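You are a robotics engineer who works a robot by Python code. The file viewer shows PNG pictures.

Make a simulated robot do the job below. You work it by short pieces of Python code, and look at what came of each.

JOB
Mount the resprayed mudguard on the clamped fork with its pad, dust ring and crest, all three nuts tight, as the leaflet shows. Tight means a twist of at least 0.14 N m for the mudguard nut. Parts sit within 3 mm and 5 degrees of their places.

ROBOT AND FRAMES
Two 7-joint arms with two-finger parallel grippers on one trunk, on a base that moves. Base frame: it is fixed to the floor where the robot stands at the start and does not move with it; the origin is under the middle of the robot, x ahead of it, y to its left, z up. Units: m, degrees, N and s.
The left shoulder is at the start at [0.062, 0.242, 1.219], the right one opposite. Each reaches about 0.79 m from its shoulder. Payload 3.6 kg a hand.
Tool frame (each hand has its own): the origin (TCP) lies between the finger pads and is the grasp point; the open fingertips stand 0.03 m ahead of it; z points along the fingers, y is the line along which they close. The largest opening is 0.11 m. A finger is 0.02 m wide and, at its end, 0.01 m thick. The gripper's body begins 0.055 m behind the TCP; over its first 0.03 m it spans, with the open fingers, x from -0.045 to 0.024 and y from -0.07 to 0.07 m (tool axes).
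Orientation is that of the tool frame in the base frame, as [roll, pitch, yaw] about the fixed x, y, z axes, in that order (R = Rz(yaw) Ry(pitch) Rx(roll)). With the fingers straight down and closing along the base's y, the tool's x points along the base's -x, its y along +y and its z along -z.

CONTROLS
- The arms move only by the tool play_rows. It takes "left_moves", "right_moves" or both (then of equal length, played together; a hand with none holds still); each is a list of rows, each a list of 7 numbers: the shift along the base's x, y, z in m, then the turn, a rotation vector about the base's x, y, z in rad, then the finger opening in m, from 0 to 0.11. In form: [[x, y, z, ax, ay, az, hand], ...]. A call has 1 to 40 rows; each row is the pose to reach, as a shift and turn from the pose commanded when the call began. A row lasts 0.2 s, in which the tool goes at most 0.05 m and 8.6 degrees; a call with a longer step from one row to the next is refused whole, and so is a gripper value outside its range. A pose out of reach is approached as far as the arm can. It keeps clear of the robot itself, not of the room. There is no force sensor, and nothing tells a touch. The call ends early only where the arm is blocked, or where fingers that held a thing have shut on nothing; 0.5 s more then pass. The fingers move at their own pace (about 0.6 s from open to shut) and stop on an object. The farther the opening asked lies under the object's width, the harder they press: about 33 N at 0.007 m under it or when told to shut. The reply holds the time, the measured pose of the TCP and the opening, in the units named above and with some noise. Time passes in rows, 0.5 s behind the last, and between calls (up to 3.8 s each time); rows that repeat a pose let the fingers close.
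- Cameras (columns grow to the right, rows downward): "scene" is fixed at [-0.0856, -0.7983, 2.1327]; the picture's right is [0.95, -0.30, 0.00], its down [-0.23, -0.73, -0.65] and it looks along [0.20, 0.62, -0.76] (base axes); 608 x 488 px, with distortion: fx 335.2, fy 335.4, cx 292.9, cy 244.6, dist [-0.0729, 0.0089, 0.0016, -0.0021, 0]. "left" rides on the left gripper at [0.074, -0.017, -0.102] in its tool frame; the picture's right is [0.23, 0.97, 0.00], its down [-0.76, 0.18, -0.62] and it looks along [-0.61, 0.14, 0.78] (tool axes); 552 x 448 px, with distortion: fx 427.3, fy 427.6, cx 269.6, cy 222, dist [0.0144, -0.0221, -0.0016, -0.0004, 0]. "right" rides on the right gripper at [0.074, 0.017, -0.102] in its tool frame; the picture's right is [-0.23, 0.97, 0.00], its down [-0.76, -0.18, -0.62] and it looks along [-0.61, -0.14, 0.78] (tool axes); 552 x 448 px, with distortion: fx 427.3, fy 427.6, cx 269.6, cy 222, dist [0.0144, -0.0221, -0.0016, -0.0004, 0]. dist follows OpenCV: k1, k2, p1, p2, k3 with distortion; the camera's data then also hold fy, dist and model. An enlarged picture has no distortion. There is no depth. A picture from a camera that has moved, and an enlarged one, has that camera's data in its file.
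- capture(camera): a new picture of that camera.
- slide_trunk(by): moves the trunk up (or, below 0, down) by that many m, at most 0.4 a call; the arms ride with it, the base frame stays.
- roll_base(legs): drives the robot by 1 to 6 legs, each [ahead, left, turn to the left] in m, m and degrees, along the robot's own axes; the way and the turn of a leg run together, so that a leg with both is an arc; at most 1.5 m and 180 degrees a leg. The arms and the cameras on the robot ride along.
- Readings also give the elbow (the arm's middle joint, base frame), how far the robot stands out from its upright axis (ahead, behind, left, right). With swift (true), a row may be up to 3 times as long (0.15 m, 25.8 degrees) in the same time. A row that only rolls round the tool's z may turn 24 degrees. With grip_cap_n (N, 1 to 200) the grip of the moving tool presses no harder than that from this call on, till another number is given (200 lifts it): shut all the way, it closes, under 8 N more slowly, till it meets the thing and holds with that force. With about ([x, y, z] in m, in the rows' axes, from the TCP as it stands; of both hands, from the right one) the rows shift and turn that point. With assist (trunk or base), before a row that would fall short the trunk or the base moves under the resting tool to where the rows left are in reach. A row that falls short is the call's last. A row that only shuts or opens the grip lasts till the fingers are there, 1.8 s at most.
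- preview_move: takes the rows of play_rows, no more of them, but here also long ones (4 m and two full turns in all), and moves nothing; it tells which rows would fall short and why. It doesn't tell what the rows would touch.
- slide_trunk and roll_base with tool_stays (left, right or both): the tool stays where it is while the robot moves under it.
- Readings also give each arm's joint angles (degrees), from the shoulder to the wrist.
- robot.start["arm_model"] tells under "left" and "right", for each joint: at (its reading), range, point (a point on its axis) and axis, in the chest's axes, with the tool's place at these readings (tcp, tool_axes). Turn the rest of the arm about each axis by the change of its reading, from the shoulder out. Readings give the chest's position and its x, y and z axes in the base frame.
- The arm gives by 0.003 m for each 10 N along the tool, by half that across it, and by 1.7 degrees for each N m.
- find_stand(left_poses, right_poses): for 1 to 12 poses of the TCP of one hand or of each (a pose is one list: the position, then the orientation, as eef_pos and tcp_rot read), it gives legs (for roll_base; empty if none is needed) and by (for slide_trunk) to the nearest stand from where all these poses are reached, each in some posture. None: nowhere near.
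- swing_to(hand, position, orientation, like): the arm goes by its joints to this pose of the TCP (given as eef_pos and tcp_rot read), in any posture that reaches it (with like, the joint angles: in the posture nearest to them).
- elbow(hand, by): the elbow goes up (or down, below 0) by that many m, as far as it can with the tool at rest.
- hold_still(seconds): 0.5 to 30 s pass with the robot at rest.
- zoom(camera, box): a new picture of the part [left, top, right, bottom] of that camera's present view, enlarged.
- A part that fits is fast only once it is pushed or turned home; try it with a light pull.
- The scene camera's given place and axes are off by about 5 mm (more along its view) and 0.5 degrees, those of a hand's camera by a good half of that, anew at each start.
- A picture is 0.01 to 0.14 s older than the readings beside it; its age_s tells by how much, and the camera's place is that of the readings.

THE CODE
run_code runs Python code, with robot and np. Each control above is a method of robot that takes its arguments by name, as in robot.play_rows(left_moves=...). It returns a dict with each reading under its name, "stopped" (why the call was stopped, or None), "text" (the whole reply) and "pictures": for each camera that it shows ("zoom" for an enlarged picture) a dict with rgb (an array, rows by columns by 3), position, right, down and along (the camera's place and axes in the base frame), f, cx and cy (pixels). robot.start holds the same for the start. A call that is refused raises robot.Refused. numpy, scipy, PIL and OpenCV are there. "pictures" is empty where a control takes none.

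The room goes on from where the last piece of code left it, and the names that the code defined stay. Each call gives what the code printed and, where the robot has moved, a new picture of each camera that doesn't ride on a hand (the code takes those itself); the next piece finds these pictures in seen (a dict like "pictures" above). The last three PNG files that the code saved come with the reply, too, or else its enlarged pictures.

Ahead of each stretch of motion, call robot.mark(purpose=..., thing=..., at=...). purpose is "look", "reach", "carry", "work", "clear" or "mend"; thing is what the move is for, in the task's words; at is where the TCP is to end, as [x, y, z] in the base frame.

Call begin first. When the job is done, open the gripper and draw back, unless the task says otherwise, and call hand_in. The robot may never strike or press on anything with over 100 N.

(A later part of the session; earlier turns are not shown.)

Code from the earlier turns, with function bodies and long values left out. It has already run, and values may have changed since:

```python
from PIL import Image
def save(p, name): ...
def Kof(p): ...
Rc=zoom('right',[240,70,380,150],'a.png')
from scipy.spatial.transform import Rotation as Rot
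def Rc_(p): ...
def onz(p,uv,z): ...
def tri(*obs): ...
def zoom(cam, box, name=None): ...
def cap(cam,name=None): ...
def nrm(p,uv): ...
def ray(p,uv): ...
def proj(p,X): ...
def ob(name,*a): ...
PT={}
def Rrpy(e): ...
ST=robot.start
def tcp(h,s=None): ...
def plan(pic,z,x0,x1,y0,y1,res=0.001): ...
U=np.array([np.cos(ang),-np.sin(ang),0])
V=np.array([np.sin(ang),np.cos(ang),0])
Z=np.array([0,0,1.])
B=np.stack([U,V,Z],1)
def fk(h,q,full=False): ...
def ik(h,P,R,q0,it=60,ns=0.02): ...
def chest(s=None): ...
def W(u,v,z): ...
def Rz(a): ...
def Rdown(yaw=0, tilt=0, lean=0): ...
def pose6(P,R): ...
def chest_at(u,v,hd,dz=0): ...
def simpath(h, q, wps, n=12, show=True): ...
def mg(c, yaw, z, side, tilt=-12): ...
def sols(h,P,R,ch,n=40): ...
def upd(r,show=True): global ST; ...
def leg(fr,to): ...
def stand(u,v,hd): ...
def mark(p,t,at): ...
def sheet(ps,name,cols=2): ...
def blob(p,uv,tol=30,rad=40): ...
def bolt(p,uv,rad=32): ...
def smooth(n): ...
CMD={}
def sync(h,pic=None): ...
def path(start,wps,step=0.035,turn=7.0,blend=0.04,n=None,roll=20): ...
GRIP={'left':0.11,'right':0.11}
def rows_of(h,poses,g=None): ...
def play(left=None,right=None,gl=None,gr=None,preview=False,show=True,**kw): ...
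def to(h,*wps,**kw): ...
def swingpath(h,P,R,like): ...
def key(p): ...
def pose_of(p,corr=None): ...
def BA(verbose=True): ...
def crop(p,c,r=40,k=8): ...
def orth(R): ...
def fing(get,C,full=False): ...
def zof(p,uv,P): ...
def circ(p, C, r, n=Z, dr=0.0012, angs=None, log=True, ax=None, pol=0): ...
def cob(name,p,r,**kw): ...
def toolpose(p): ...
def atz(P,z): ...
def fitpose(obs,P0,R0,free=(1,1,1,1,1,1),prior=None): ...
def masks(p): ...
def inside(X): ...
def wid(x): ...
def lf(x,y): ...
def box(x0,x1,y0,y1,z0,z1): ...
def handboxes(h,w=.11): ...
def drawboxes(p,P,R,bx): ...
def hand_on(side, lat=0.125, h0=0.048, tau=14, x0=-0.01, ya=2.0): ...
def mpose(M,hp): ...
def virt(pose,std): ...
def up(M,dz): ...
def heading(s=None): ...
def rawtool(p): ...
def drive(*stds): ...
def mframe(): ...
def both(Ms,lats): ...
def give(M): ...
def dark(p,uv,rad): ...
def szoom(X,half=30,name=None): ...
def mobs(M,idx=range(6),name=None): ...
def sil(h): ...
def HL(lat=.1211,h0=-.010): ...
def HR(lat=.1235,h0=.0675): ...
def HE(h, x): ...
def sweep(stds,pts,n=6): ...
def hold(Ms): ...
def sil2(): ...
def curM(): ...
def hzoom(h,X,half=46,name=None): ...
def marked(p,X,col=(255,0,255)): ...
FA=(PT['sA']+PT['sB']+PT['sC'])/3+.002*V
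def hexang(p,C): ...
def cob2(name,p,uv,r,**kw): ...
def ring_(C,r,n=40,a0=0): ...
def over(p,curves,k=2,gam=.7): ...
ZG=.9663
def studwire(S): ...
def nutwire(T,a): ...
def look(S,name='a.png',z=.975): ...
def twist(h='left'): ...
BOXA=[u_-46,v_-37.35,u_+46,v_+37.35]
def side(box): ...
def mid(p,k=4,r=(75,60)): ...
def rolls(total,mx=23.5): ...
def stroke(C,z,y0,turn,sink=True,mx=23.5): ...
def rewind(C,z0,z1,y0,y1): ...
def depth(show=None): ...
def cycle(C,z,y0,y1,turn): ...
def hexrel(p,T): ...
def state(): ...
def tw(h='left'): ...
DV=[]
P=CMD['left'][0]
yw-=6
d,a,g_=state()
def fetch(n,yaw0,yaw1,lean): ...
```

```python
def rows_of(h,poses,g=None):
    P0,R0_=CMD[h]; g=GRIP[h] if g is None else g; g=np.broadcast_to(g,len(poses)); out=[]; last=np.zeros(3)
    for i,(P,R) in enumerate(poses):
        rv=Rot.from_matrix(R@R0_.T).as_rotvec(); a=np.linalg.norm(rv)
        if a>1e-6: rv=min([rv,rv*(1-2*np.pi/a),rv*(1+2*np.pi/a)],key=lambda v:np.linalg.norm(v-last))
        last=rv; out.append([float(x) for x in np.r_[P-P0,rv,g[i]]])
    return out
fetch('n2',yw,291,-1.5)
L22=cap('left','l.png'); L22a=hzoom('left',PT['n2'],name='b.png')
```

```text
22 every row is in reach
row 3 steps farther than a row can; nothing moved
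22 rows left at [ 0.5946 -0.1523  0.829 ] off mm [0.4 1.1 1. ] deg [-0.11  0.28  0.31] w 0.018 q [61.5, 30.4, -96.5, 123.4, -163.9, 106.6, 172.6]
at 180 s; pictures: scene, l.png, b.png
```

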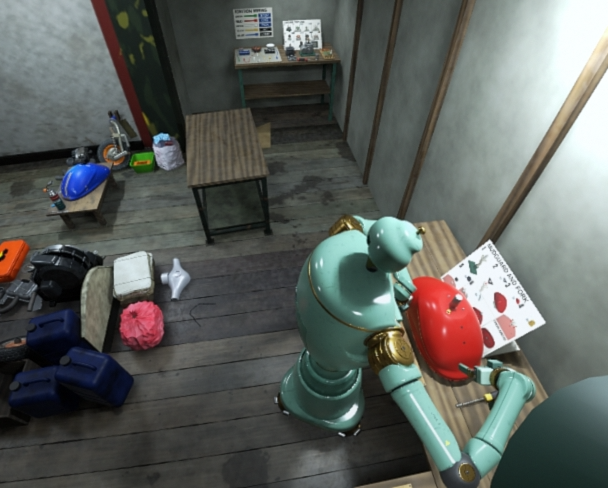

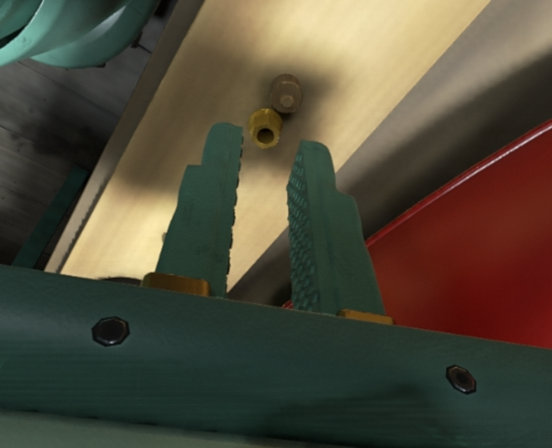

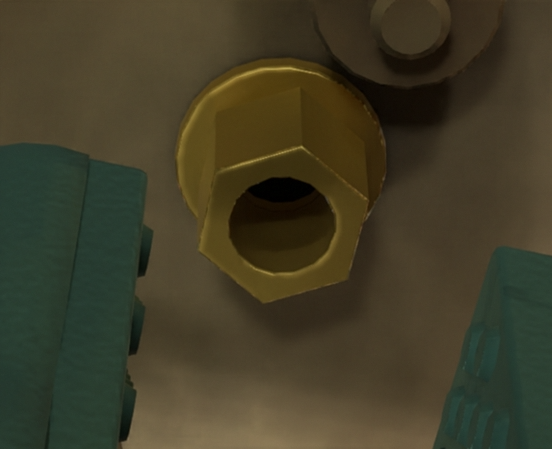

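```python
def pick(n,p,uv,yaw,lean):
    o_=cob2(n,p,uv,.0033); N=onz(*o_,PT[n][2]); Pt,Rt=toolpose(p); R=Rdown(yaw,0,lean)
    G=CMD['left'][0]+(N-Rt@[0,0,.023])-Pt; G[2]=.803; print('grip at',G@B,'hex',hexang(p,N))
    P=CMD['left'][0]; ps=[(atz(P+(G-P)*k,z),R) for k,z in ((.6,.822),(1,.812),(1,.805),(1,.803),(1,.803))]
    r=play(left=ps,preview=True); assert 'every row' in r['text']
    mark('reach','nut',G); play(left=ps,gl=[.018]*4+[0.],grip_cap_n=25); assert .007<ST['left_width']<.0115
    return G
G=pick('n2',L22a,(282,224),290,-1.5)
SB_=PT['sB']; yw=306
p=to('left',(atz(G-.002*U,.84),Rdown(288,0,-1.5)),(atz(G-.003*U,1.0),Rdown(282)),(atz(FA-.07*U,1.082),Rdown(292)),(atz(SB_,1.082),Rdown(yw)),(atz(SB_,1.011),Rdown(yw)),blend=.022)
print('steerer clearance',min(np.hypot(*(P-FA)[:2]) for P,R in p if P[2]<1.07))
r=play(left=p+stroke(SB_,1.002,yw,325)[::2],preview=True); assert 'every row' in r['text']
mark('carry','nut',atz(SB_,1.004)); play(left=p)
L23=cap('left','l.png'); R23=hzoom('right',atz(SB_,.975),name='b.png'); twist()
```

```text
n2 [281.4 225.6] d mm 6.71 err 0.018 shift [0.37 0.11 0.  ]
grip at [ 0.5948 -0.1541  0.803 ] hex [58.7657 21.      0.01  ]
5 every row is in reach
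5 rows left at [ 0.5961 -0.1536  0.8045] off mm [1.3 0.5 1.5] deg [-0.49  0.46  0.01] w 0.0093 q [59.5, 30.0, -98.2, 119.6, -164.3, 101.7, 172.2]
steerer clearance 0.03994314731990532
26 every row is in reach
18 rows left at [ 0.8142 -0.2607  1.0104] off mm [ 0.2  0.4 -0.6] deg [ 0.16  0.12 -0.19] w 0.0093 q [89.9, 3.8, -82.3, 72.6, -137.7, 116.5, 154.4]
twist give -0.19 -0.16 -0.05 cam off [ 2.  -0.3  0.4] fk off [0.1 1.1 1.7]
at 187 s; pictures: scene, l.png, b.png
```

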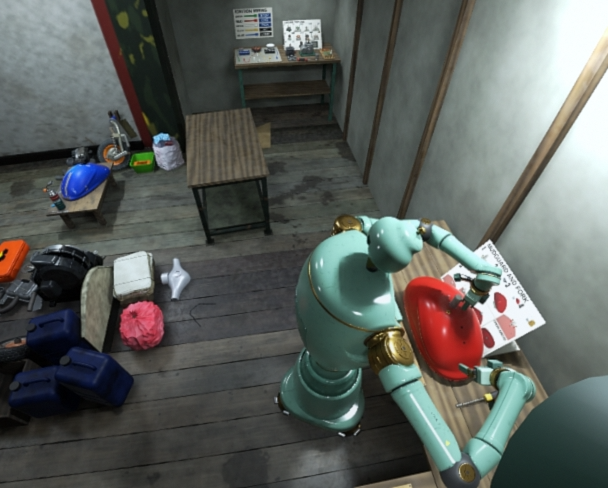

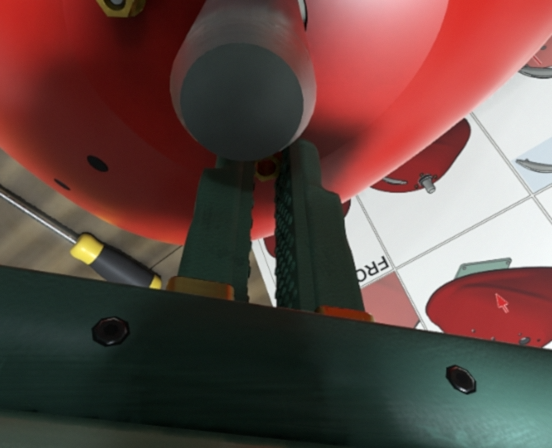

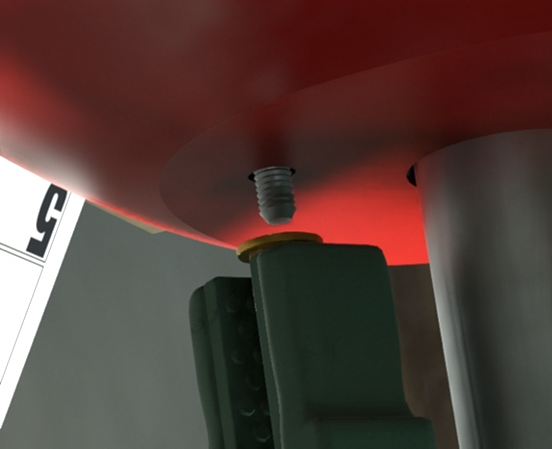

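```python
FA=(PT['sA']+PT['sB']+PT['sC'])/3+.002*V
Pt,Rt=toolpose(L23); La=hzoom('left',Pt+Rt@[0,0,.023]); Lb=hzoom('left',atz(FA,1.032),100)
c=circ(Lb,atz(FA,1.032),.012,dr=.002); print('steerer',(c[0]-FA)@B,c[1:])
Image.fromarray(np.hstack([over(La,nutwire(Pt+Rt@[0,0,.023],yw-270),k=1,gam=.5),over(Lb,[(ring_(c[0],c[1]),(0,255,0))],k=1)])).save('c.png')
```

```text
steerer [ 0.0008 -0.001   0.0577] (np.float64(0.012134445053000058), np.float64(0.01990100179496794))
at 187 s; pictures: c.png
```

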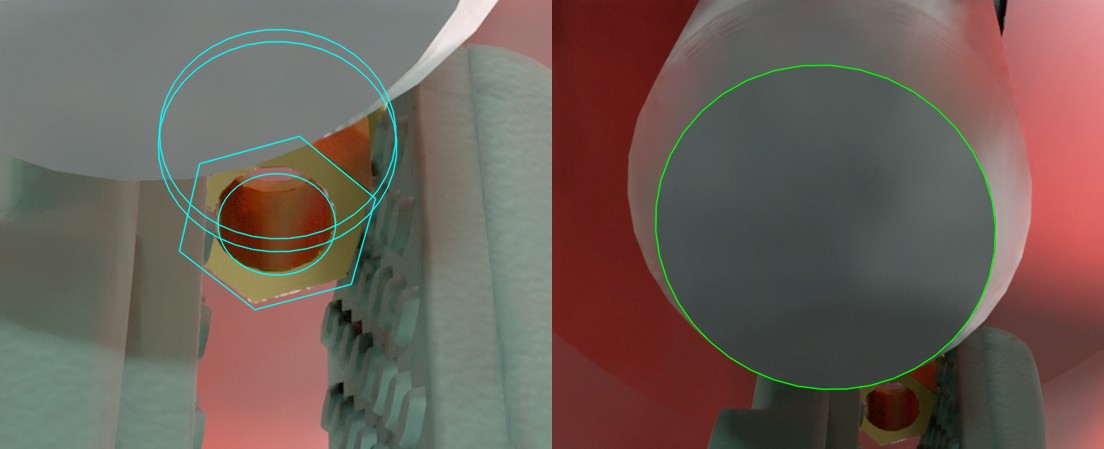

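```python
C=SB_+W(-.0006,-.0004,0)
u_,v_=proj(cap('right'),atz(SB_,.972))[0]; BOXB=[u_-46,v_-37.35,u_+46,v_+37.35]
mark('work','nut',atz(C,.999))
play(left=[(atz(C,z),Rdown(yw)) for z in (1.009,1.006,1.004,1.0025)]+stroke(C,1.0025,yw,300)); twist()
d,a,g_=state(); sheet([g_,mid(side(BOXB))],'b.png')
```

```text
18 rows left at [ 0.813  -0.2609  1.0037] off mm [-0.4  0.6  2. ] deg [-0.21  0.08 -0.29] w 0.0093 q [106.4, 2.1, -109.1, 72.8, -101.1, 89.5, -134.2]
twist give -0.29 -0.29 -0.34 cam off [-0.   0.6  2.2] fk off [-1.6  0.6  2.1]
depth mm 5.6 score 1.42 nut in tool [ 0.1 -0.3 23.2] bore 6.73
nut lags by 0.5 width 0.0093
at 191 s; pictures: scene, b.png
```

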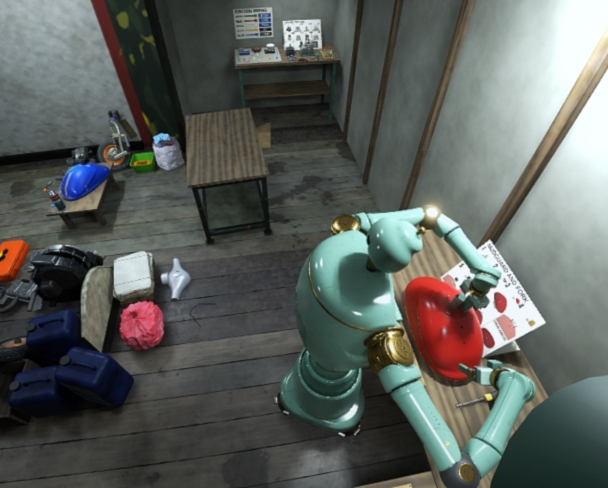

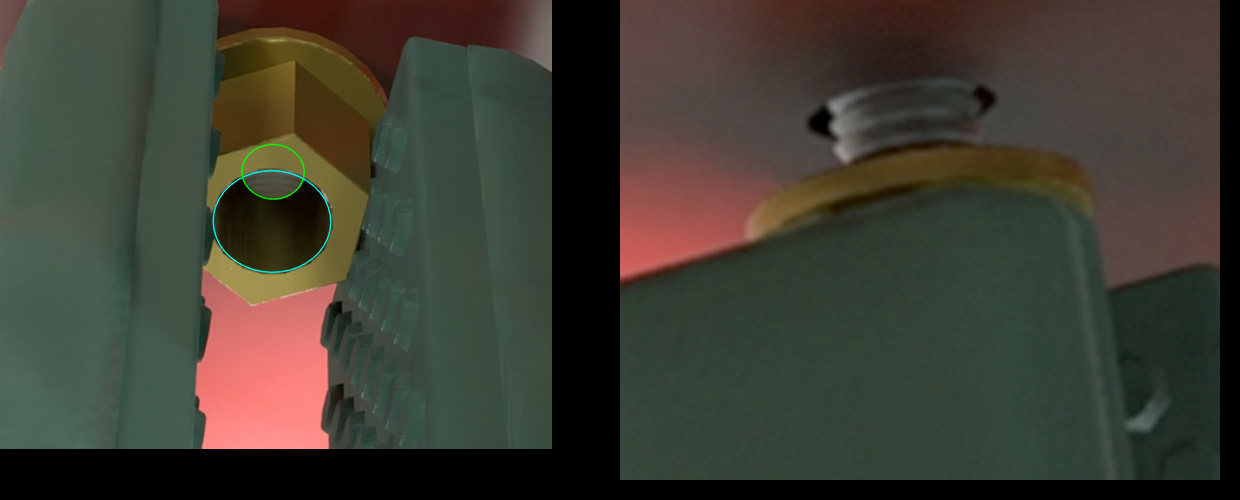

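```python
def rundown(C,y1,z=1.0028):
    for i in range(4):
        cycle(C,z,y1-300,y1,300); z=CMD['left'][0][2]; d,a,g_=state()
        assert ST['left_width']<.0097 and abs(d-(.0048-.00083*i))<.0004
    cycle(C,z,y1-300,y1,309); y=y1-309; d,a,g_=state(); print('twist',tw())
    return y,g_
yw,g_=rundown(C,306)
sheet([g_,mid(side(BOXB))],'b.png')
```

```text
32 rows left at [ 0.8137 -0.2611  1.0027] off mm [0.4 0.4 0.7] deg [-0.29 -0.13  0.01] w 0.0093 q [106.6, 2.2, -109.5, 73.3, -100.8, 88.7, -133.2]
twist give 0.01 -0.03 0.04 cam off [ 0.  -0.1  0.3] fk off [-1.8  0.7  0.9]
depth mm 4.72 score 1.91 nut in tool [-0.73 -0.22 23.2 ] bore 6.82
nut lags by 0.0 width 0.0093
32 rows left at [ 0.8142 -0.261   1.0023] off mm [0.9 0.5 1.2] deg [-0.34  0.37 -0.29] w 0.0093 q [106.8, 1.9, -110.0, 72.8, -99.8, 88.5, -133.9]
twist give -0.29 -0.21 -0.25 cam off [-0.3  0.3  0.3] fk off [-1.8  0.1  1.2]
depth mm 3.84 score 2.19 nut in tool [-0.1  -0.28 23.2 ] bore 6.77
nut lags by 0.0 width 0.0093
32 rows left at [ 0.8125 -0.2613  1.0008] off mm [-0.8  0.2  0.5] deg [-0.02  0.2  -0.39] w 0.0093 q [106.9, 1.5, -110.6, 72.5, -99.4, 88.2, -134.0]
twist give -0.39 -0.24 -0.39 cam off [ 0.1  0.9 -0.1] fk off [-2.   0.1  0.7]
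depth mm 3.04 score 2.47 nut in tool [-0.96 -0.22 23.2 ] bore 6.78
nut lags by 1.0 width 0.0093
32 rows left at [ 0.8122 -0.2607  1.0011] off mm [-1.1  0.9  1.6] deg [-0.31  0.07 -0.29] w 0.0093 q [107.0, 1.9, -110.5, 72.9, -99.4, 87.8, -133.7]
twist give -0.29 -0.23 -0.29 cam off [ 1.3 -0.6  1. ] fk off [-1.   0.6  1.9]
depth mm 2.28 score 2.55 nut in tool [ 0.37 -0.29 23.2 ] bore 6.67
nut lags by 0.5 width 0.0093
33 rows left at [ 0.8139 -0.2618  1.0004] off mm [ 0.6 -0.3  1.8] deg [-0.39  0.12  0.41] w 0.0093 q [107.4, 1.5, -111.8, 72.8, -97.8, 86.5, -141.7]
twist give 0.41 0.5 0.46 cam off [ 1.3 -0.   0.3] fk off [-1.4  1.   0.6]
depth mm 1.4 score 2.5 nut in tool [-0.22 -0.23 23.2 ] bore 6.7
nut lags by 4.5 width 0.0093
twist 0.4585867001478117
at 229 s; pictures: scene, b.png
```

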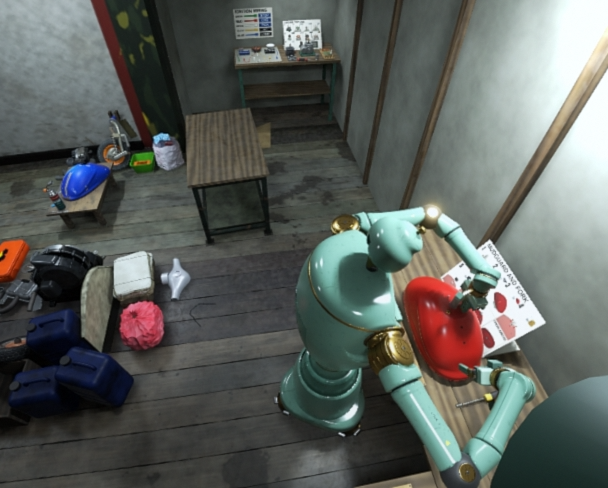

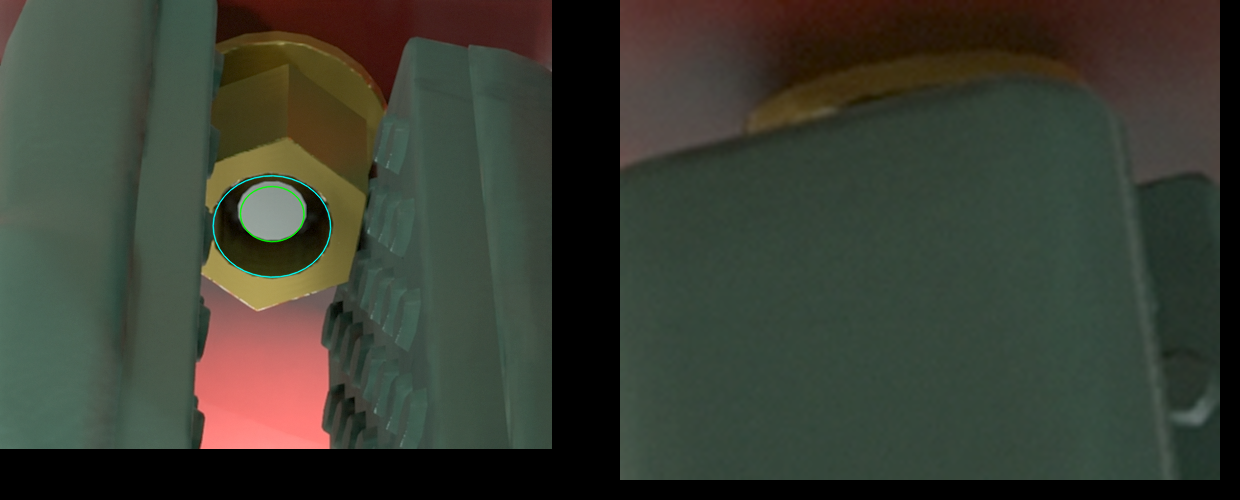

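```python
P=CMD['left'][0]
play(left=[(P,Rdown(yw-4)),(P,Rdown(yw-8))],gl=0.); yw-=8; print('twist',tw()); d,a,g_=state(); print('nut angle',yw+a)
sheet([g_,mid(side(BOXB))],'b.png')
for y_ in (289,284,280):
    play(left=[(atz(C,1.08),Rdown(60)),(atz(FA-.1*U,1.08),Rdown(170)),(atz(PT['n1'],1.0),Rdown(270)),(atz(PT['n1']-.008*U,.9),Rdown(y_,0,-2.5)),(atz(PT['n1']-.002*U,.803),Rdown(y_,0,-2.5))],preview=True)
```

```text
2 rows left at [ 0.8138 -0.2625  1.0002] off mm [ 0.5 -1.   1.6] deg [-0.02  0.41  0.41] w 0.0096 q [107.5, 1.2, -112.1, 72.3, -97.4, 86.7, -150.2]
twist 0.40846124081325974
depth mm 1.36 score 2.54 nut in tool [ 0.44 -0.24 23.2 ] bore 6.72
nut lags by 12.0 width 0.0096
nut angle 1.0
5 left hand would fall short: row 5 (row 5: joint 5, 7 at its end (1 is at the shoulder); short by 0.024 m and 1.0 degrees; another posture of the arm reaches the last pose; with assist the robot looks for a place from which the rows are in reach)
5 every row is in reach
5 every row is in reach
at 230 s; pictures: scene, b.png
```

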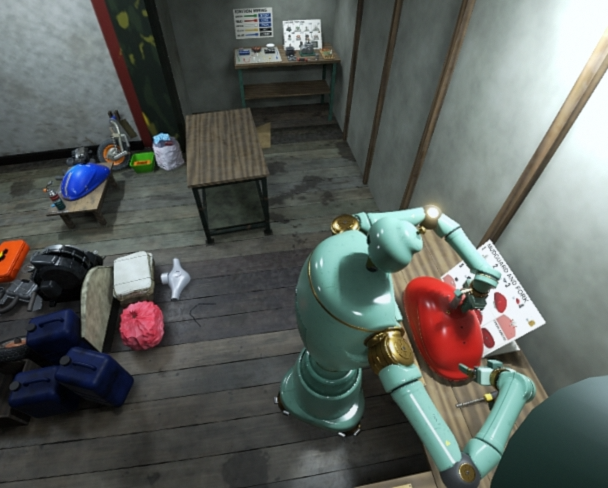

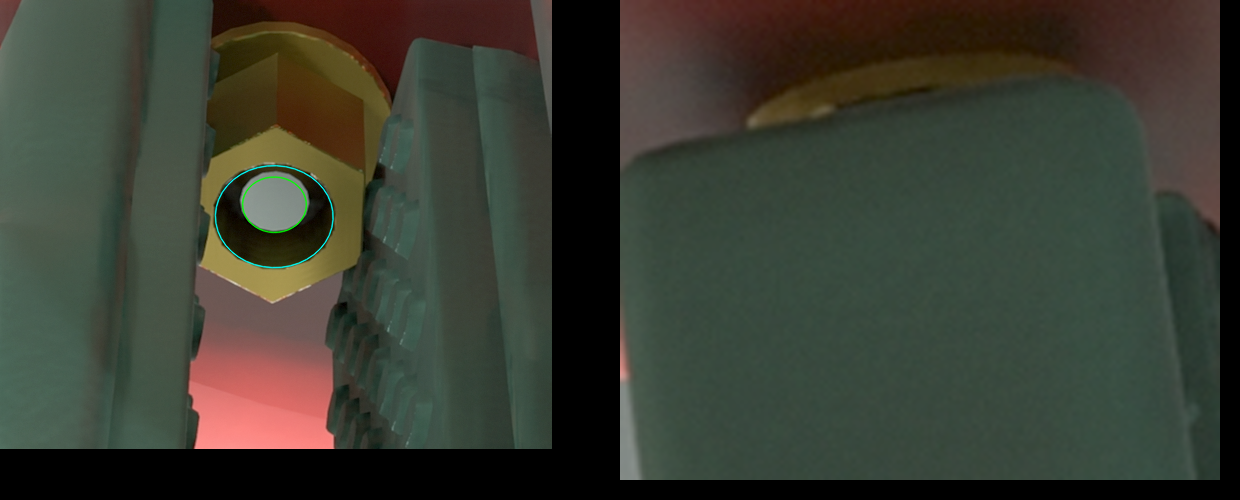

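```python
N=PT['n1']; P=CMD['left'][0]; out=atz(P-FA,0); out*=.005/np.linalg.norm(out); y0=yw; y1=283; lean=-2.5
p=[(P,Rdown(y0)),(P+.010*Z+out*.2,Rdown(y0))]
wp=[atz(P+out,1.03),atz(P+out,1.095),atz(FA-.07*U,1.09),atz(N-.006*U,1.02),atz(N-.008*U,.90),atz(N-.004*U,.828)]
q=path(p[-1],[(w,Rdown(y0)) for w in wp],step=.03,blend=.03); k=len(q); kk=max(i for i in range(k) if q[i][0][2]>.93)
ys=np.interp(np.arange(k),[0,kk],[y0+4,y1]); ls=np.interp(np.arange(k),[kk-1,kk+1],[0,lean]); p+=[(q[i][0],Rdown(ys[i],0,ls[i])) for i in range(k)]
print(np.diff(ys).max(),'steerer clearance',min(np.hypot(*(P-FA)[:2]) for P,R in p[2:] if P[2]<1.072))
g=[.0145]*6+[.018]*(len(p)-6)
r=play(left=p+[(atz(N-.002*U,.803),p[-1][1])],preview=True); assert 'every row' in r['text']
mark('reach','nut',atz(N,.803)); play(left=p,gl=g,swift=True)
L24=cap('left','l.png'); L24a=hzoom('left',PT['n1'],name='b.png')
```

```text
19.33333333333337 steerer clearance 0.041875856984547294
24 every row is in reach
23 rows left at [ 0.5959 -0.1971  0.8288] off mm [0.9 2.  0.8] deg [-0.16  0.27 -0.09] w 0.0181 q [65.7, 20.8, -100.9, 118.3, -161.3, 104.9, 171.0]
at 235 s; pictures: scene, l.png, b.png
```

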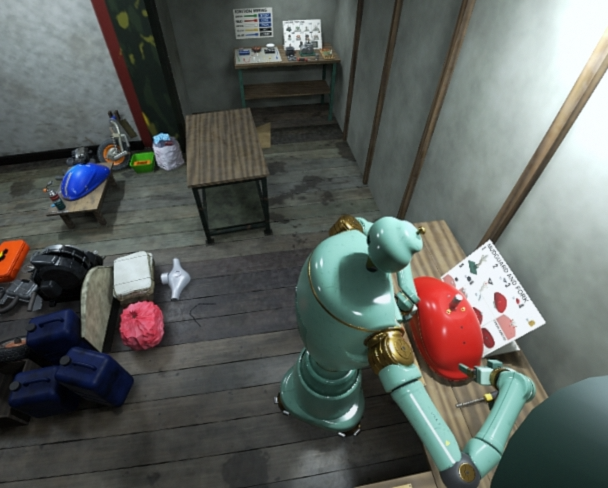

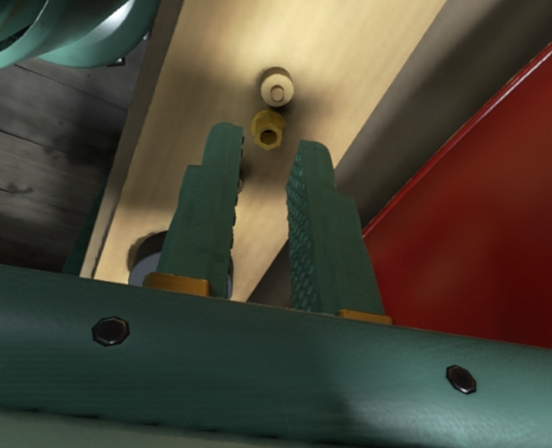

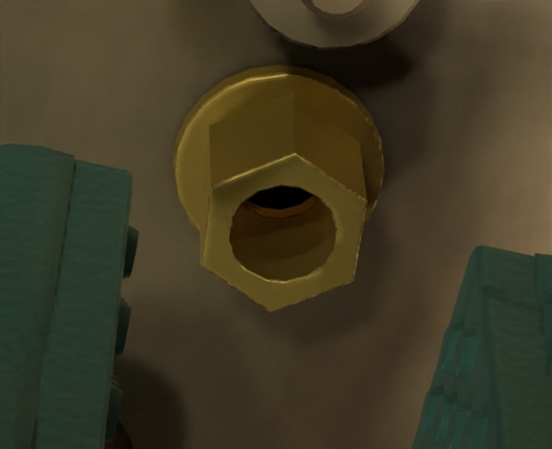

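```python
G=pick('n1',L24a,(282,234),283.5,-2.5)
SC_=PT['sC']; yw=300; C=SC_+W(-.0006,-.0004,0)
p=to('left',(atz(G-.002*U,.84),Rdown(282,0,-2.5)),(atz(G-.005*U,1.02),Rdown(278)),(atz(C-.07*U+.015*V,1.035),Rdown(292)),(atz(C+.006*V,1.03),Rdown(yw)),(atz(C,1.011),Rdown(yw)),blend=.045)
print('steerer clearance',min(np.hypot(*(P-FA)[:2]) for P,R in p if P[2]<1.07))
r=play(left=p+stroke(C,1.002,yw,325)[::2],preview=True); assert 'every row' in r['text']
mark('carry','nut',atz(C,1.004)); play(left=p); twist()
d,g_,pn,T=depth(); print('lag',hexrel(pn,T)); Lc=hzoom('left',atz(SC_,.98))
Image.fromarray(np.hstack([g_,over(Lc,studwire(SC_)+nutwire(T,yw-270),k=1)])).save('b.png'); print((T-SC_)@B)
```

```text
n1 [282.4 233.6] d mm 6.72 err 0.035 shift [ 0.66 -0.43  0.  ]
grip at [ 0.5973 -0.1999  0.803 ] hex [63.3727 18.      0.01  ]
5 every row is in reach
5 rows left at [ 0.5986 -0.1984  0.8037] off mm [1.3 1.5 0.7] deg [-0.1  -0.02  0.11] w 0.0093 q [62.8, 20.4, -101.6, 114.6, -163.1, 102.3, 171.2]
steerer clearance 0.0416704821845017
23 every row is in reach
15 rows left at [ 0.7807 -0.1947  1.0122] off mm [-0.7  0.7  1.2] deg [ 0.1  -0.17  0.21] w 0.0093 q [88.8, 18.0, -82.1, 92.3, -137.3, 117.6, 153.5]
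twist give 0.21 0.32 0.25 cam off [1.2 0.6 0.4] fk off [-0.1  1.   1.9]
depth mm 7.0 score 0.61 nut in tool [-0.15 -0.2  23.2 ] bore 6.68
lag 0.5
[0.0005 0.     0.0138]
at 241 s; pictures: scene, b.png
```

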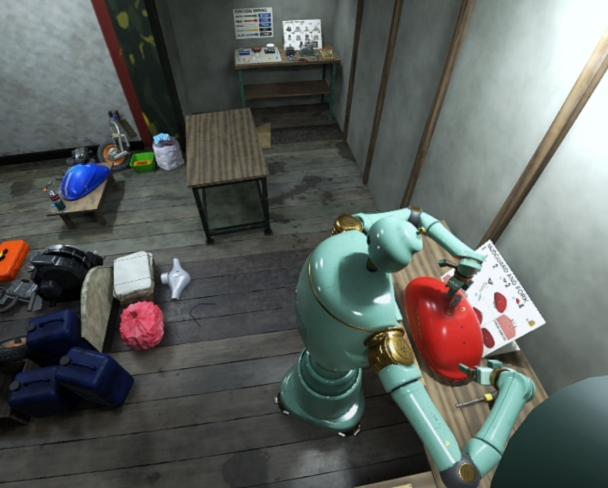

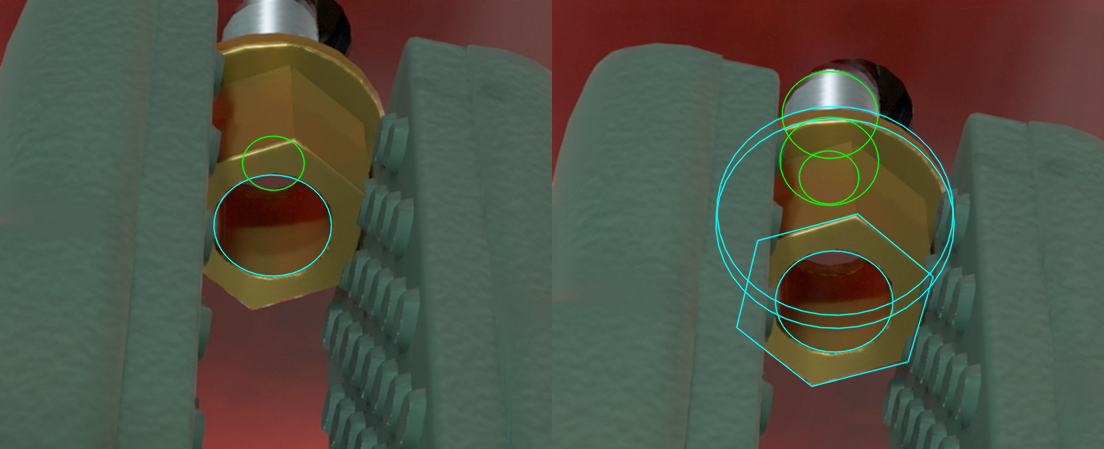

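```python
mark('work','nut',atz(C,.999))
play(left=[(atz(C,z),Rdown(yw)) for z in (1.009,1.006,1.004,1.0025)]+stroke(C,1.0025,yw,300)); twist()
d,a,g_=state(); assert abs(d-.0056)<.0004
z=1.0028
for i in range(4):
    cycle(C,z,0,300,300); z=CMD['left'][0][2]; d,a,g_=state()
    assert ST['left_width']<.0097 and abs(d-(.0048-.00083*i))<.0004
p,g=rewind(C,z,z,0,300); p[0]=CMD['left']; s=stroke(C,z,300,300); s+=[(s[-1][0],Rdown(-a)) for a in (7,12,17)]
play(left=p+s,gl=g+[0.]*len(s)); yw=-17; twist(); d,a,g_=state()
sheet([g_,zoom('right',[130,60,420,300])],'b.png')
```

```text
18 rows left at [ 0.781  -0.1951  1.0034] off mm [-0.4  0.4  1.7] deg [-0.3   0.   -0.19] w 0.0093 q [110.3, 15.3, -111.8, 92.1, -101.5, 85.0, -133.4]
twist give -0.19 -0.27 -0.37 cam off [-0.1  0.2  2.3] fk off [-1.1  0.3  3.1]
depth mm 5.6 score 1.57 nut in tool [-0.08 -0.29 23.2 ] bore 6.71
nut lags by 0.5 width 0.0093
32 rows left at [ 0.7795 -0.1949  1.0033] off mm [-1.8  0.6  1.3] deg [-0.2   0.4   0.01] w 0.0093 q [110.4, 15.2, -112.4, 91.9, -100.8, 84.4, -133.2]
twist give 0.01 -0.0 -0.02 cam off [-0.5  0.1  0.4] fk off [-1.1  1.   1. ]
depth mm 4.76 score 1.91 nut in tool [-1.03 -0.22 23.2 ] bore 6.78
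nut lags by 0.0 width 0.0093
32 rows left at [ 0.7809 -0.195   1.0019] off mm [-0.4  0.5  0.8] deg [-0.2   0.4   0.01] w 0.0093 q [110.7, 15.0, -112.8, 92.0, -100.4, 84.0, -132.9]
twist give 0.01 0.08 0.02 cam off [0.2 0.2 0.3] fk off [-1.7  0.4  0.2]
depth mm 3.88 score 2.16 nut in tool [-0.48 -0.18 23.2 ] bore 6.76
nut lags by 0.5 width 0.0093
32 rows left at [ 0.7801 -0.1954  1.0016] off mm [-1.3  0.   1.3] deg [-0.1   0.3   0.01] w 0.0093 q [111.1, 14.7, -113.5, 92.1, -99.9, 83.3, -132.6]
twist give 0.01 -0.04 -0.08 cam off [-0.4  0.5  0.9] fk off [-2.   0.3  0.4]
depth mm 3.0 score 2.48 nut in tool [-0.78 -0.19 23.2 ] bore 6.75
nut lags by 0.5 width 0.0093
32 rows left at [ 0.7802 -0.1954  1.0011] off mm [-1.2  0.1  1.6] deg [-0.1   0.3  -0.09] w 0.0093 q [111.2, 14.7, -113.8, 92.1, -99.6, 82.8, -132.5]
twist give -0.09 0.0 -0.06 cam off [1.  0.8 0.3] fk off [-0.9  0.6  2.3]
depth mm 2.24 score 2.6 nut in tool [-0.53 -0.24 23.2 ] bore 6.69
nut lags by 0.5 width 0.0093
35 rows left at [ 0.7815 -0.195   0.9999] off mm [0.2 0.5 1.3] deg [-0.48  0.14  0.31] w 0.0098 q [111.7, 14.6, -114.8, 92.0, -98.4, 81.4, -149.0]
twist give 0.31 0.27 0.4 cam off [ 0.7 -0.3  0.8] fk off [0.6 1.6 1.2]
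depth mm 1.48 score 2.39 nut in tool [ 0.41 -0.27 23.2 ] bore 6.71
nut lags by 10.5 width 0.0098
at 284 s; pictures: scene, b.png
```

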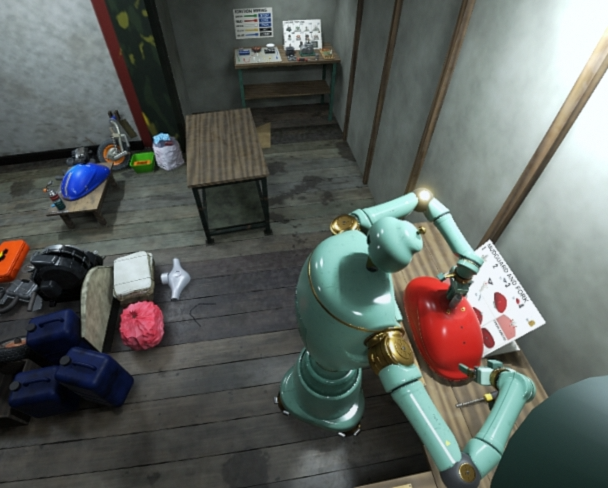

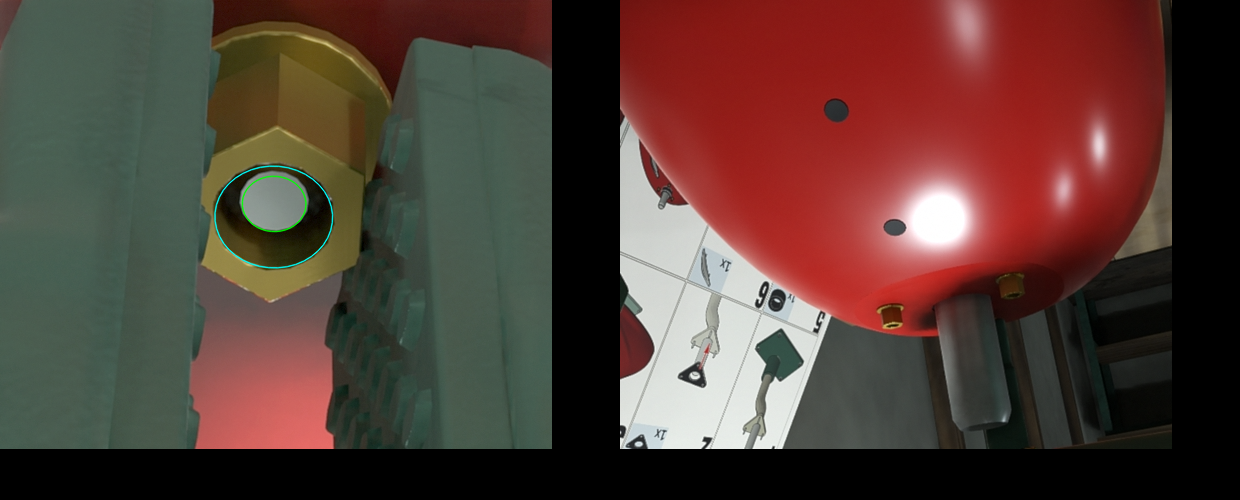

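```python
RG0=PT['ring']; print(circ(Rc,RG0,.024,dr=.003),circ(Rc,RG0,.0155,dr=.002))
P=CMD['left'][0]
play(left=[(P,Rdown(yw-2)),(P,Rdown(yw-5))],gl=0.,grip_cap_n=200); yw-=5; print('twist',tw()); d,a,g_=state()
p=[(P,Rdown(yw)),(P+.010*Z+.001*V,Rdown(yw))]
p+=path(p[-1],[(atz(P+.008*V,1.03),Rdown(yw+8)),(atz(P-.07*U+.005*V,1.04),Rdown(20)),(atz(RG0-.012*U+.01*V,1.0),Rdown(70)),(atz(RG0-.008*U,.90),Rdown(90)),(atz(RG0-.004*U,.85),Rdown(90))],step=.032,turn=8.3,blend=.04)
g=np.interp(np.arange(len(p)),[0,6,12],[.0145,.0145,.062])
print('steerer clearance',min(np.hypot(*(P_-FA)[:2])-w/2 for (P_,R),w in zip(p,g)))
r=play(left=p+[(atz(RG0,.807),Rdown(90))],preview=True); assert 'every row' in r['text']
mark('reach','dust ring',atz(RG0,.807)); play(left=p,gl=g)
L25=cap('left','l.png'); L25a=hzoom('left',RG0,95,name='b.png')
```

```text
(array([ 0.5412, -0.3779,  0.7868]), np.float64(0.02475026562220325), np.float64(0.07059541512721007)) (array([ 0.5415, -0.3779,  0.7868]), np.float64(0.016139171564866606), np.float64(0.10410019079368227))
2 rows left at [ 0.7813 -0.1949  0.9999] off mm [-0.   0.5  1.3] deg [-0.33  0.24  0.21] w 0.0098 q [111.8, 14.3, -115.0, 91.8, -98.0, 81.4, -154.4]
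twist 0.17916482089100885
depth mm 1.44 score 2.42 nut in tool [ 0.1  -0.26 23.2 ] bore 6.72
nut lags by 16.0 width 0.0098
steerer clearance 0.0344204821845017
22 every row is in reach
21 rows left at [ 0.5897 -0.2874  0.851 ] off mm [ 0.3 -0.1  1. ] deg [ 0.2  -0.2   0.21] w 0.0619 q [89.4, -2.9, -118.1, 107.2, -128.8, 78.6, 2.8]
at 289 s; pictures: scene, l.png, b.png
```

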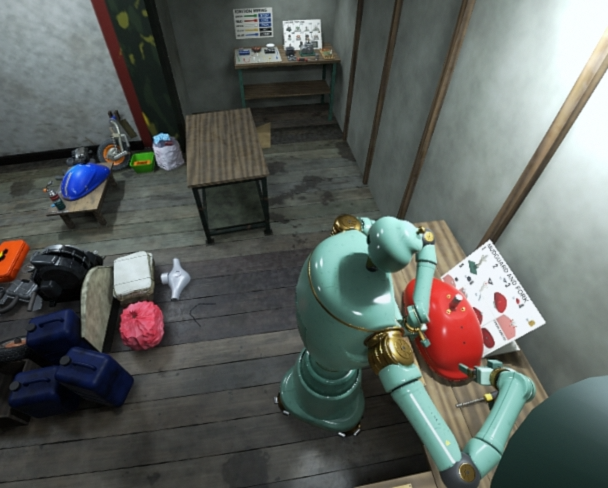

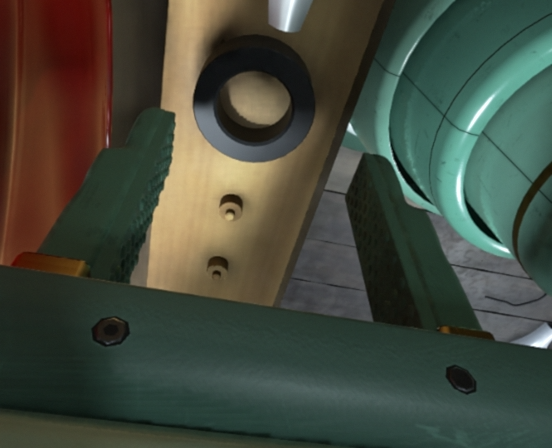

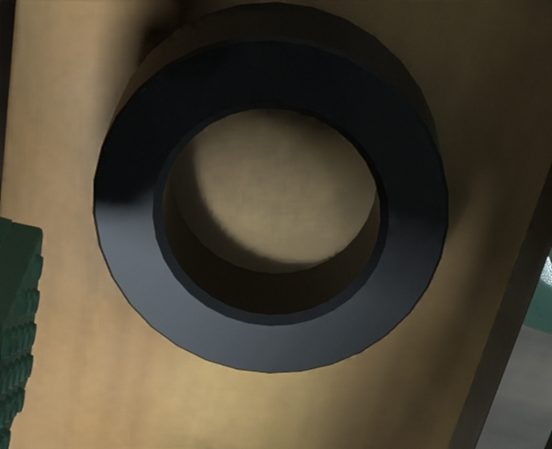

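```python
for zz in (.785,.786,.787,.788):
    a=circ(L25a,atz(RG0,zz),.025,dr=.002,angs=range(-10,191,4)); b=circ(Rc,atz(RG0,zz),.025,dr=.002,angs=range(-90,91,4)); print(zz,a[0]@B,round(a[1],5),b[0]@B,round(b[1],5))
a=circ(L25a,atz(RG0,.7865),.025,dr=.002,angs=range(-10,191,4)); RT=a[0]
print('bottom',[ (zz,(circ(L25a,atz(RT,zz),.025,dr=.002,angs=range(215,350,4))[0]-RT)@B) for zz in (.7706,.7725)])
L25b=zoom('left',[180,180,290,290]); L25c=zoom('left',[235,0,345,90])
Image.fromarray(over(L25a,[(ring_(RT,a[1]),(0,255,255)),(ring_(atz(RT,.7706),a[1]),(0,255,0)),(ring_(RT,.0165),(0,255,255)),(ring_(RT-.0012*Z,.0153),(255,0,255))],gam=.5)).save('c.png')
Pt,Rt=toolpose(L25a); print((RT-Pt)@B,(Pt-CMD['left'][0])@B)
```

```text
0.785 [ 0.5941 -0.2871  0.785 ] 0.02517 [ 0.5948 -0.2872  0.785 ] 0.02504
0.786 [ 0.5942 -0.2876  0.786 ] 0.02501 [ 0.5944 -0.2874  0.786 ] 0.02499
0.787 [ 0.5942 -0.288   0.787 ] 0.02487 [ 0.5939 -0.2876  0.787 ] 0.02495
0.788 [ 0.5943 -0.2884  0.788 ] 0.02472 [ 0.5935 -0.2877  0.788 ] 0.0249
bottom [(0.7706, array([-0.    ,  0.0003, -0.0159])), (0.7725, array([ 0.0001, -0.0004, -0.014 ]))]
[ 0.0058 -0.0009 -0.065 ] [-0.0009  0.0004  0.0015]
at 289 s; pictures: c.png
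```

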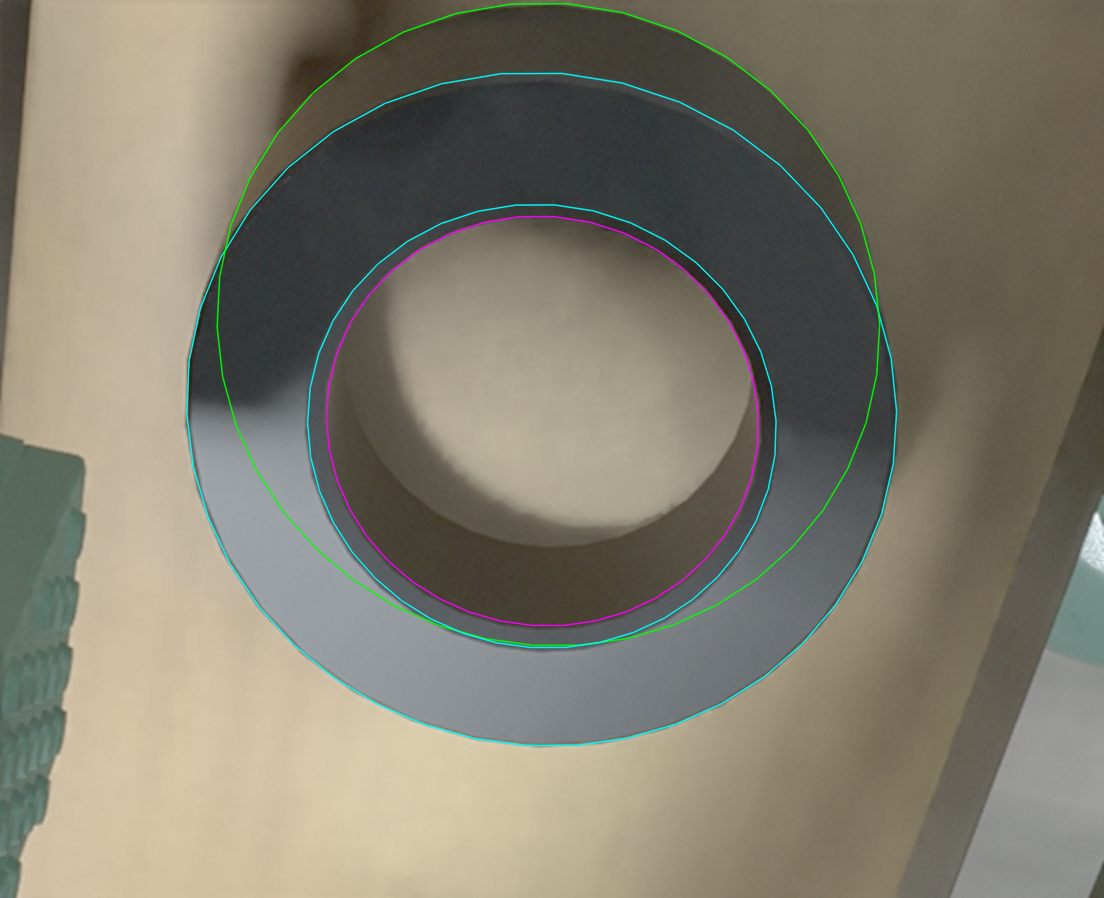

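```python
G=W(.5942,-.2878,.803); R90=Rdown(90)
mark('reach','dust ring',G)
play(left=[(atz(G-.0015*U,.838),R90),(atz(G,.82),R90),(atz(G,.807),R90),(G,R90),(G,R90)],gl=[.062,.062,.06,.06,.04])
assert .046<ST['left_width']<.052
C=FA+W(-.0004,-.0003,0)
p=to('left',atz(G-.002*U,.85),atz(G-.004*U,1.03),atz(C-.09*U-.02*V,1.095),atz(C,1.095),atz(C,1.07),blend=.05)
print(min(np.hypot(*(P_-FA)[:2]) for P_,R in p[:-4] if P_[2]<1.075))
mark('carry','dust ring',atz(C,.999)); play(left=p)
L26=hzoom('left',atz(FA,1.045),120); R26=hzoom('right',atz(FA,1.03),60); Pt,Rt=toolpose(L26)
a=circ(L26,Pt+Rt@[0,0,.018],.025,dr=.002,angs=range(35,146,3)); print('ring in tool',(a[0]-Pt)@Rt,a[1:], 'off',(a[0]-FA)@B)
wf=[(ring_(a[0],.025),(0,255,255)),(ring_(a[0]-.015*Z,.025),(0,255,255)),(ring_(a[0],.0165),(0,255,255)),(ring_(atz(FA,1.032),.0121),(0,255,0)),(ring_(atz(FA,1.025),.015),(0,255,0)),(ring_(atz(FA,ZG),.015),(0,255,0))]
Image.fromarray(np.hstack([over(L26,wf,gam=.55),over(R26,wf)])).save('c.png')
```

```text
5 rows left at [ 0.594  -0.2868  0.8035] off mm [-0.2  1.   0.5] deg [ 0.3  -0.1   0.11] w 0.0484 q [83.8, -4.0, -121.9, 100.4, -131.3, 74.7, 1.7]
0.1331410817450506
16 rows left at [ 0.7811 -0.237   1.071 ] off mm [-0.4  0.4  1. ] deg [ 0.3  -0.1   0.11] w 0.0484 q [113.1, 9.6, -103.9, 85.7, -102.6, 96.8, -47.0]
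ring in tool [ 0.0004 -0.0003  0.018 ] (np.float64(0.02488899355899124), np.float64(0.029085811442640386)) off [0.0003 0.0007 0.0784]
at 294 s; pictures: scene
```

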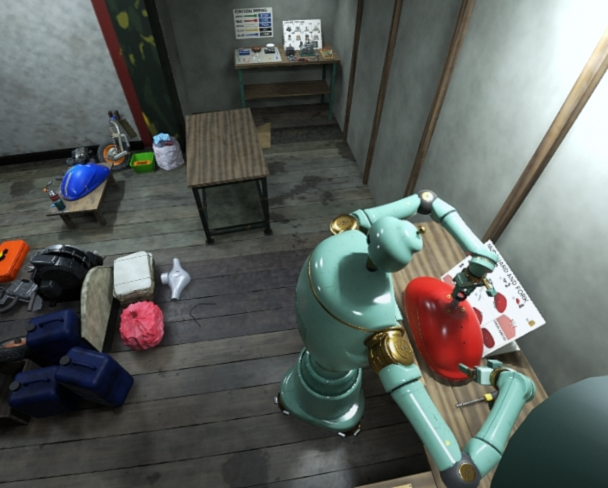

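View /workdir/runs/start0/c.png

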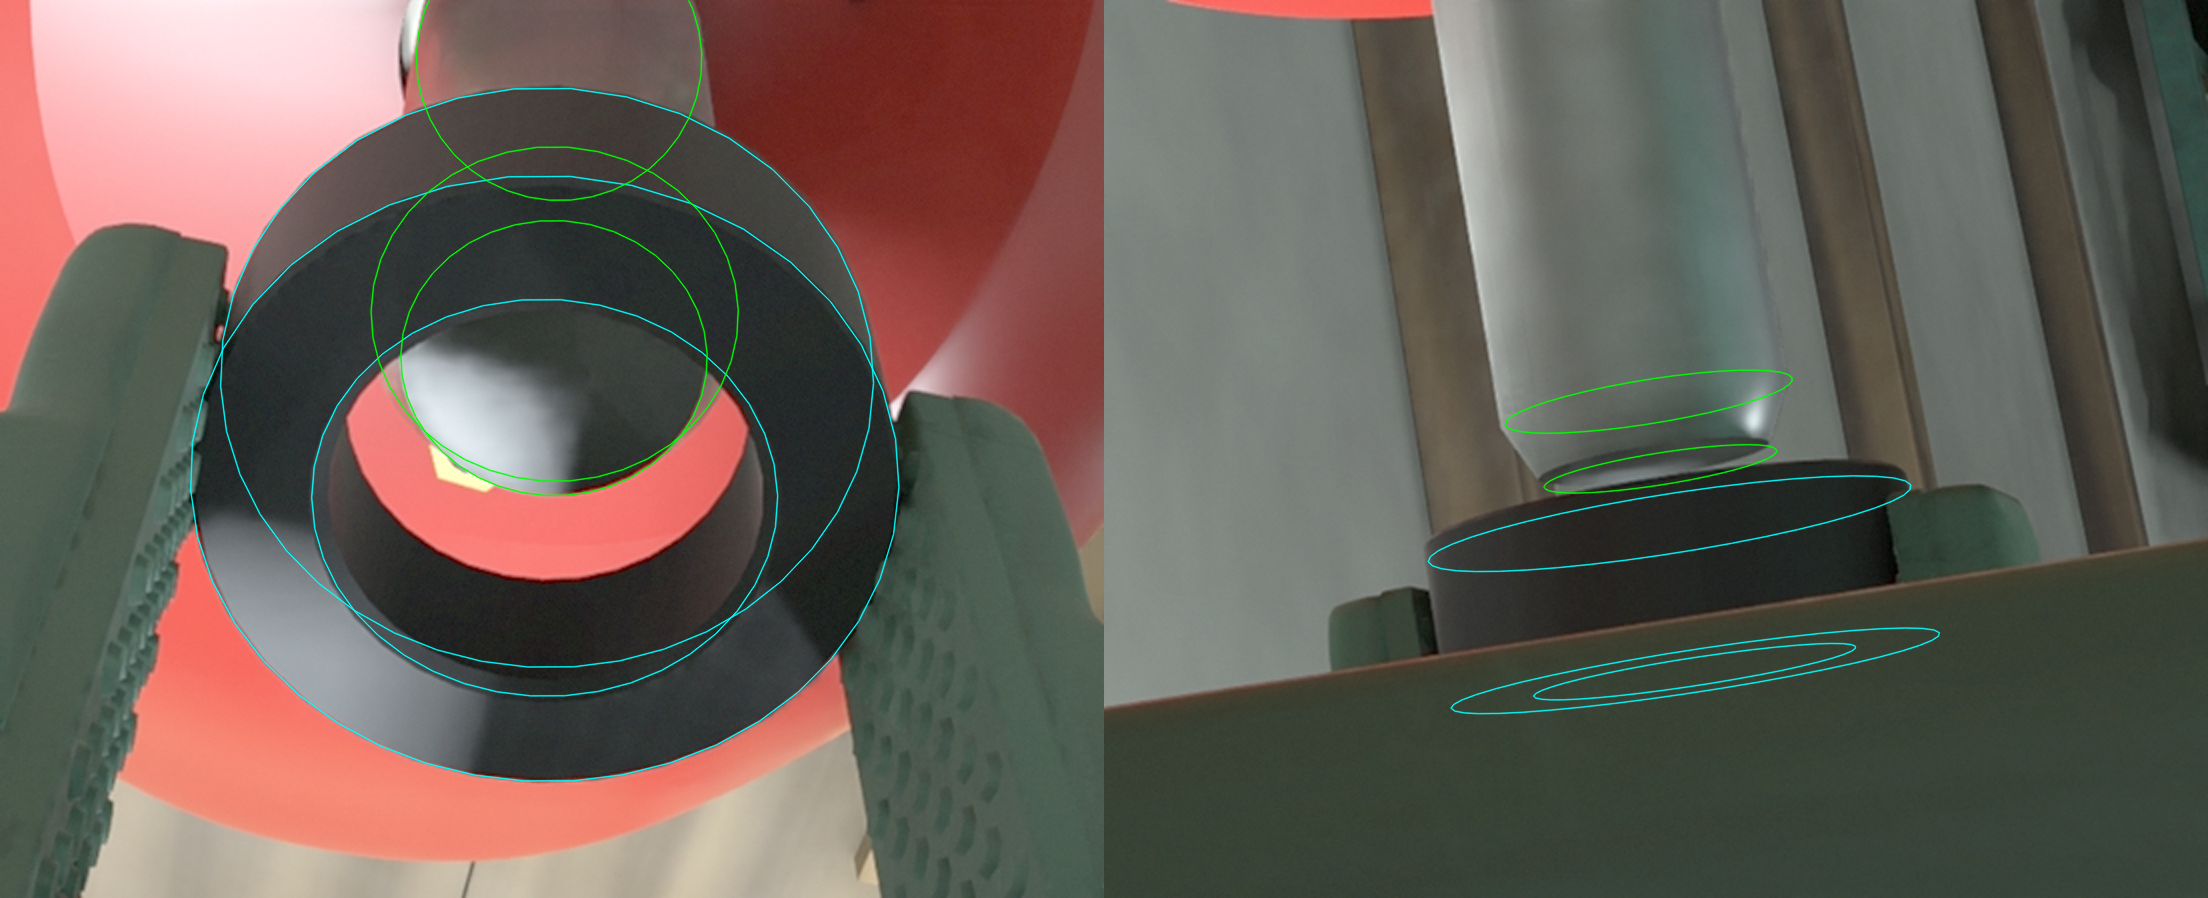

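```python
C=C+W(-.0002,-.0006,0)
play(left=[(atz(C,1.067),R90)]+path((atz(C,1.067),R90),[(atz(C,.9985),R90)],step=.009)); twist()
def ringlook():
    l=hzoom('left',atz(FA,.98),120); r=hzoom('right',atz(FA,.975),66); Pt,Rt=toolpose(l)
    wf=[(ring_(atz(FA,ZG),.025),(0,255,0))]
    Image.fromarray(np.hstack([over(l,[(ring_(Pt+Rt@[.0004,-.0003,z],.025),(0,255,255)) for z in (.018,.033)],gam=.55),over(r,[])])).save('d.png')
    return l,r
L27,R27=ringlook()
```

```text
12 rows left at [ 0.7808 -0.2371  1.0011] off mm [-0.5  0.9  2.6] deg [ 0.2  -0.1   0.21] w 0.0484 q [105.7, 9.0, -106.9, 86.1, -106.6, 89.9, -42.4]
twist give 0.21 0.16 0.16 cam off [-0.2 -0.   2.4] fk off [-0.1  1.   2.3]
at 297 s; pictures: scene
```

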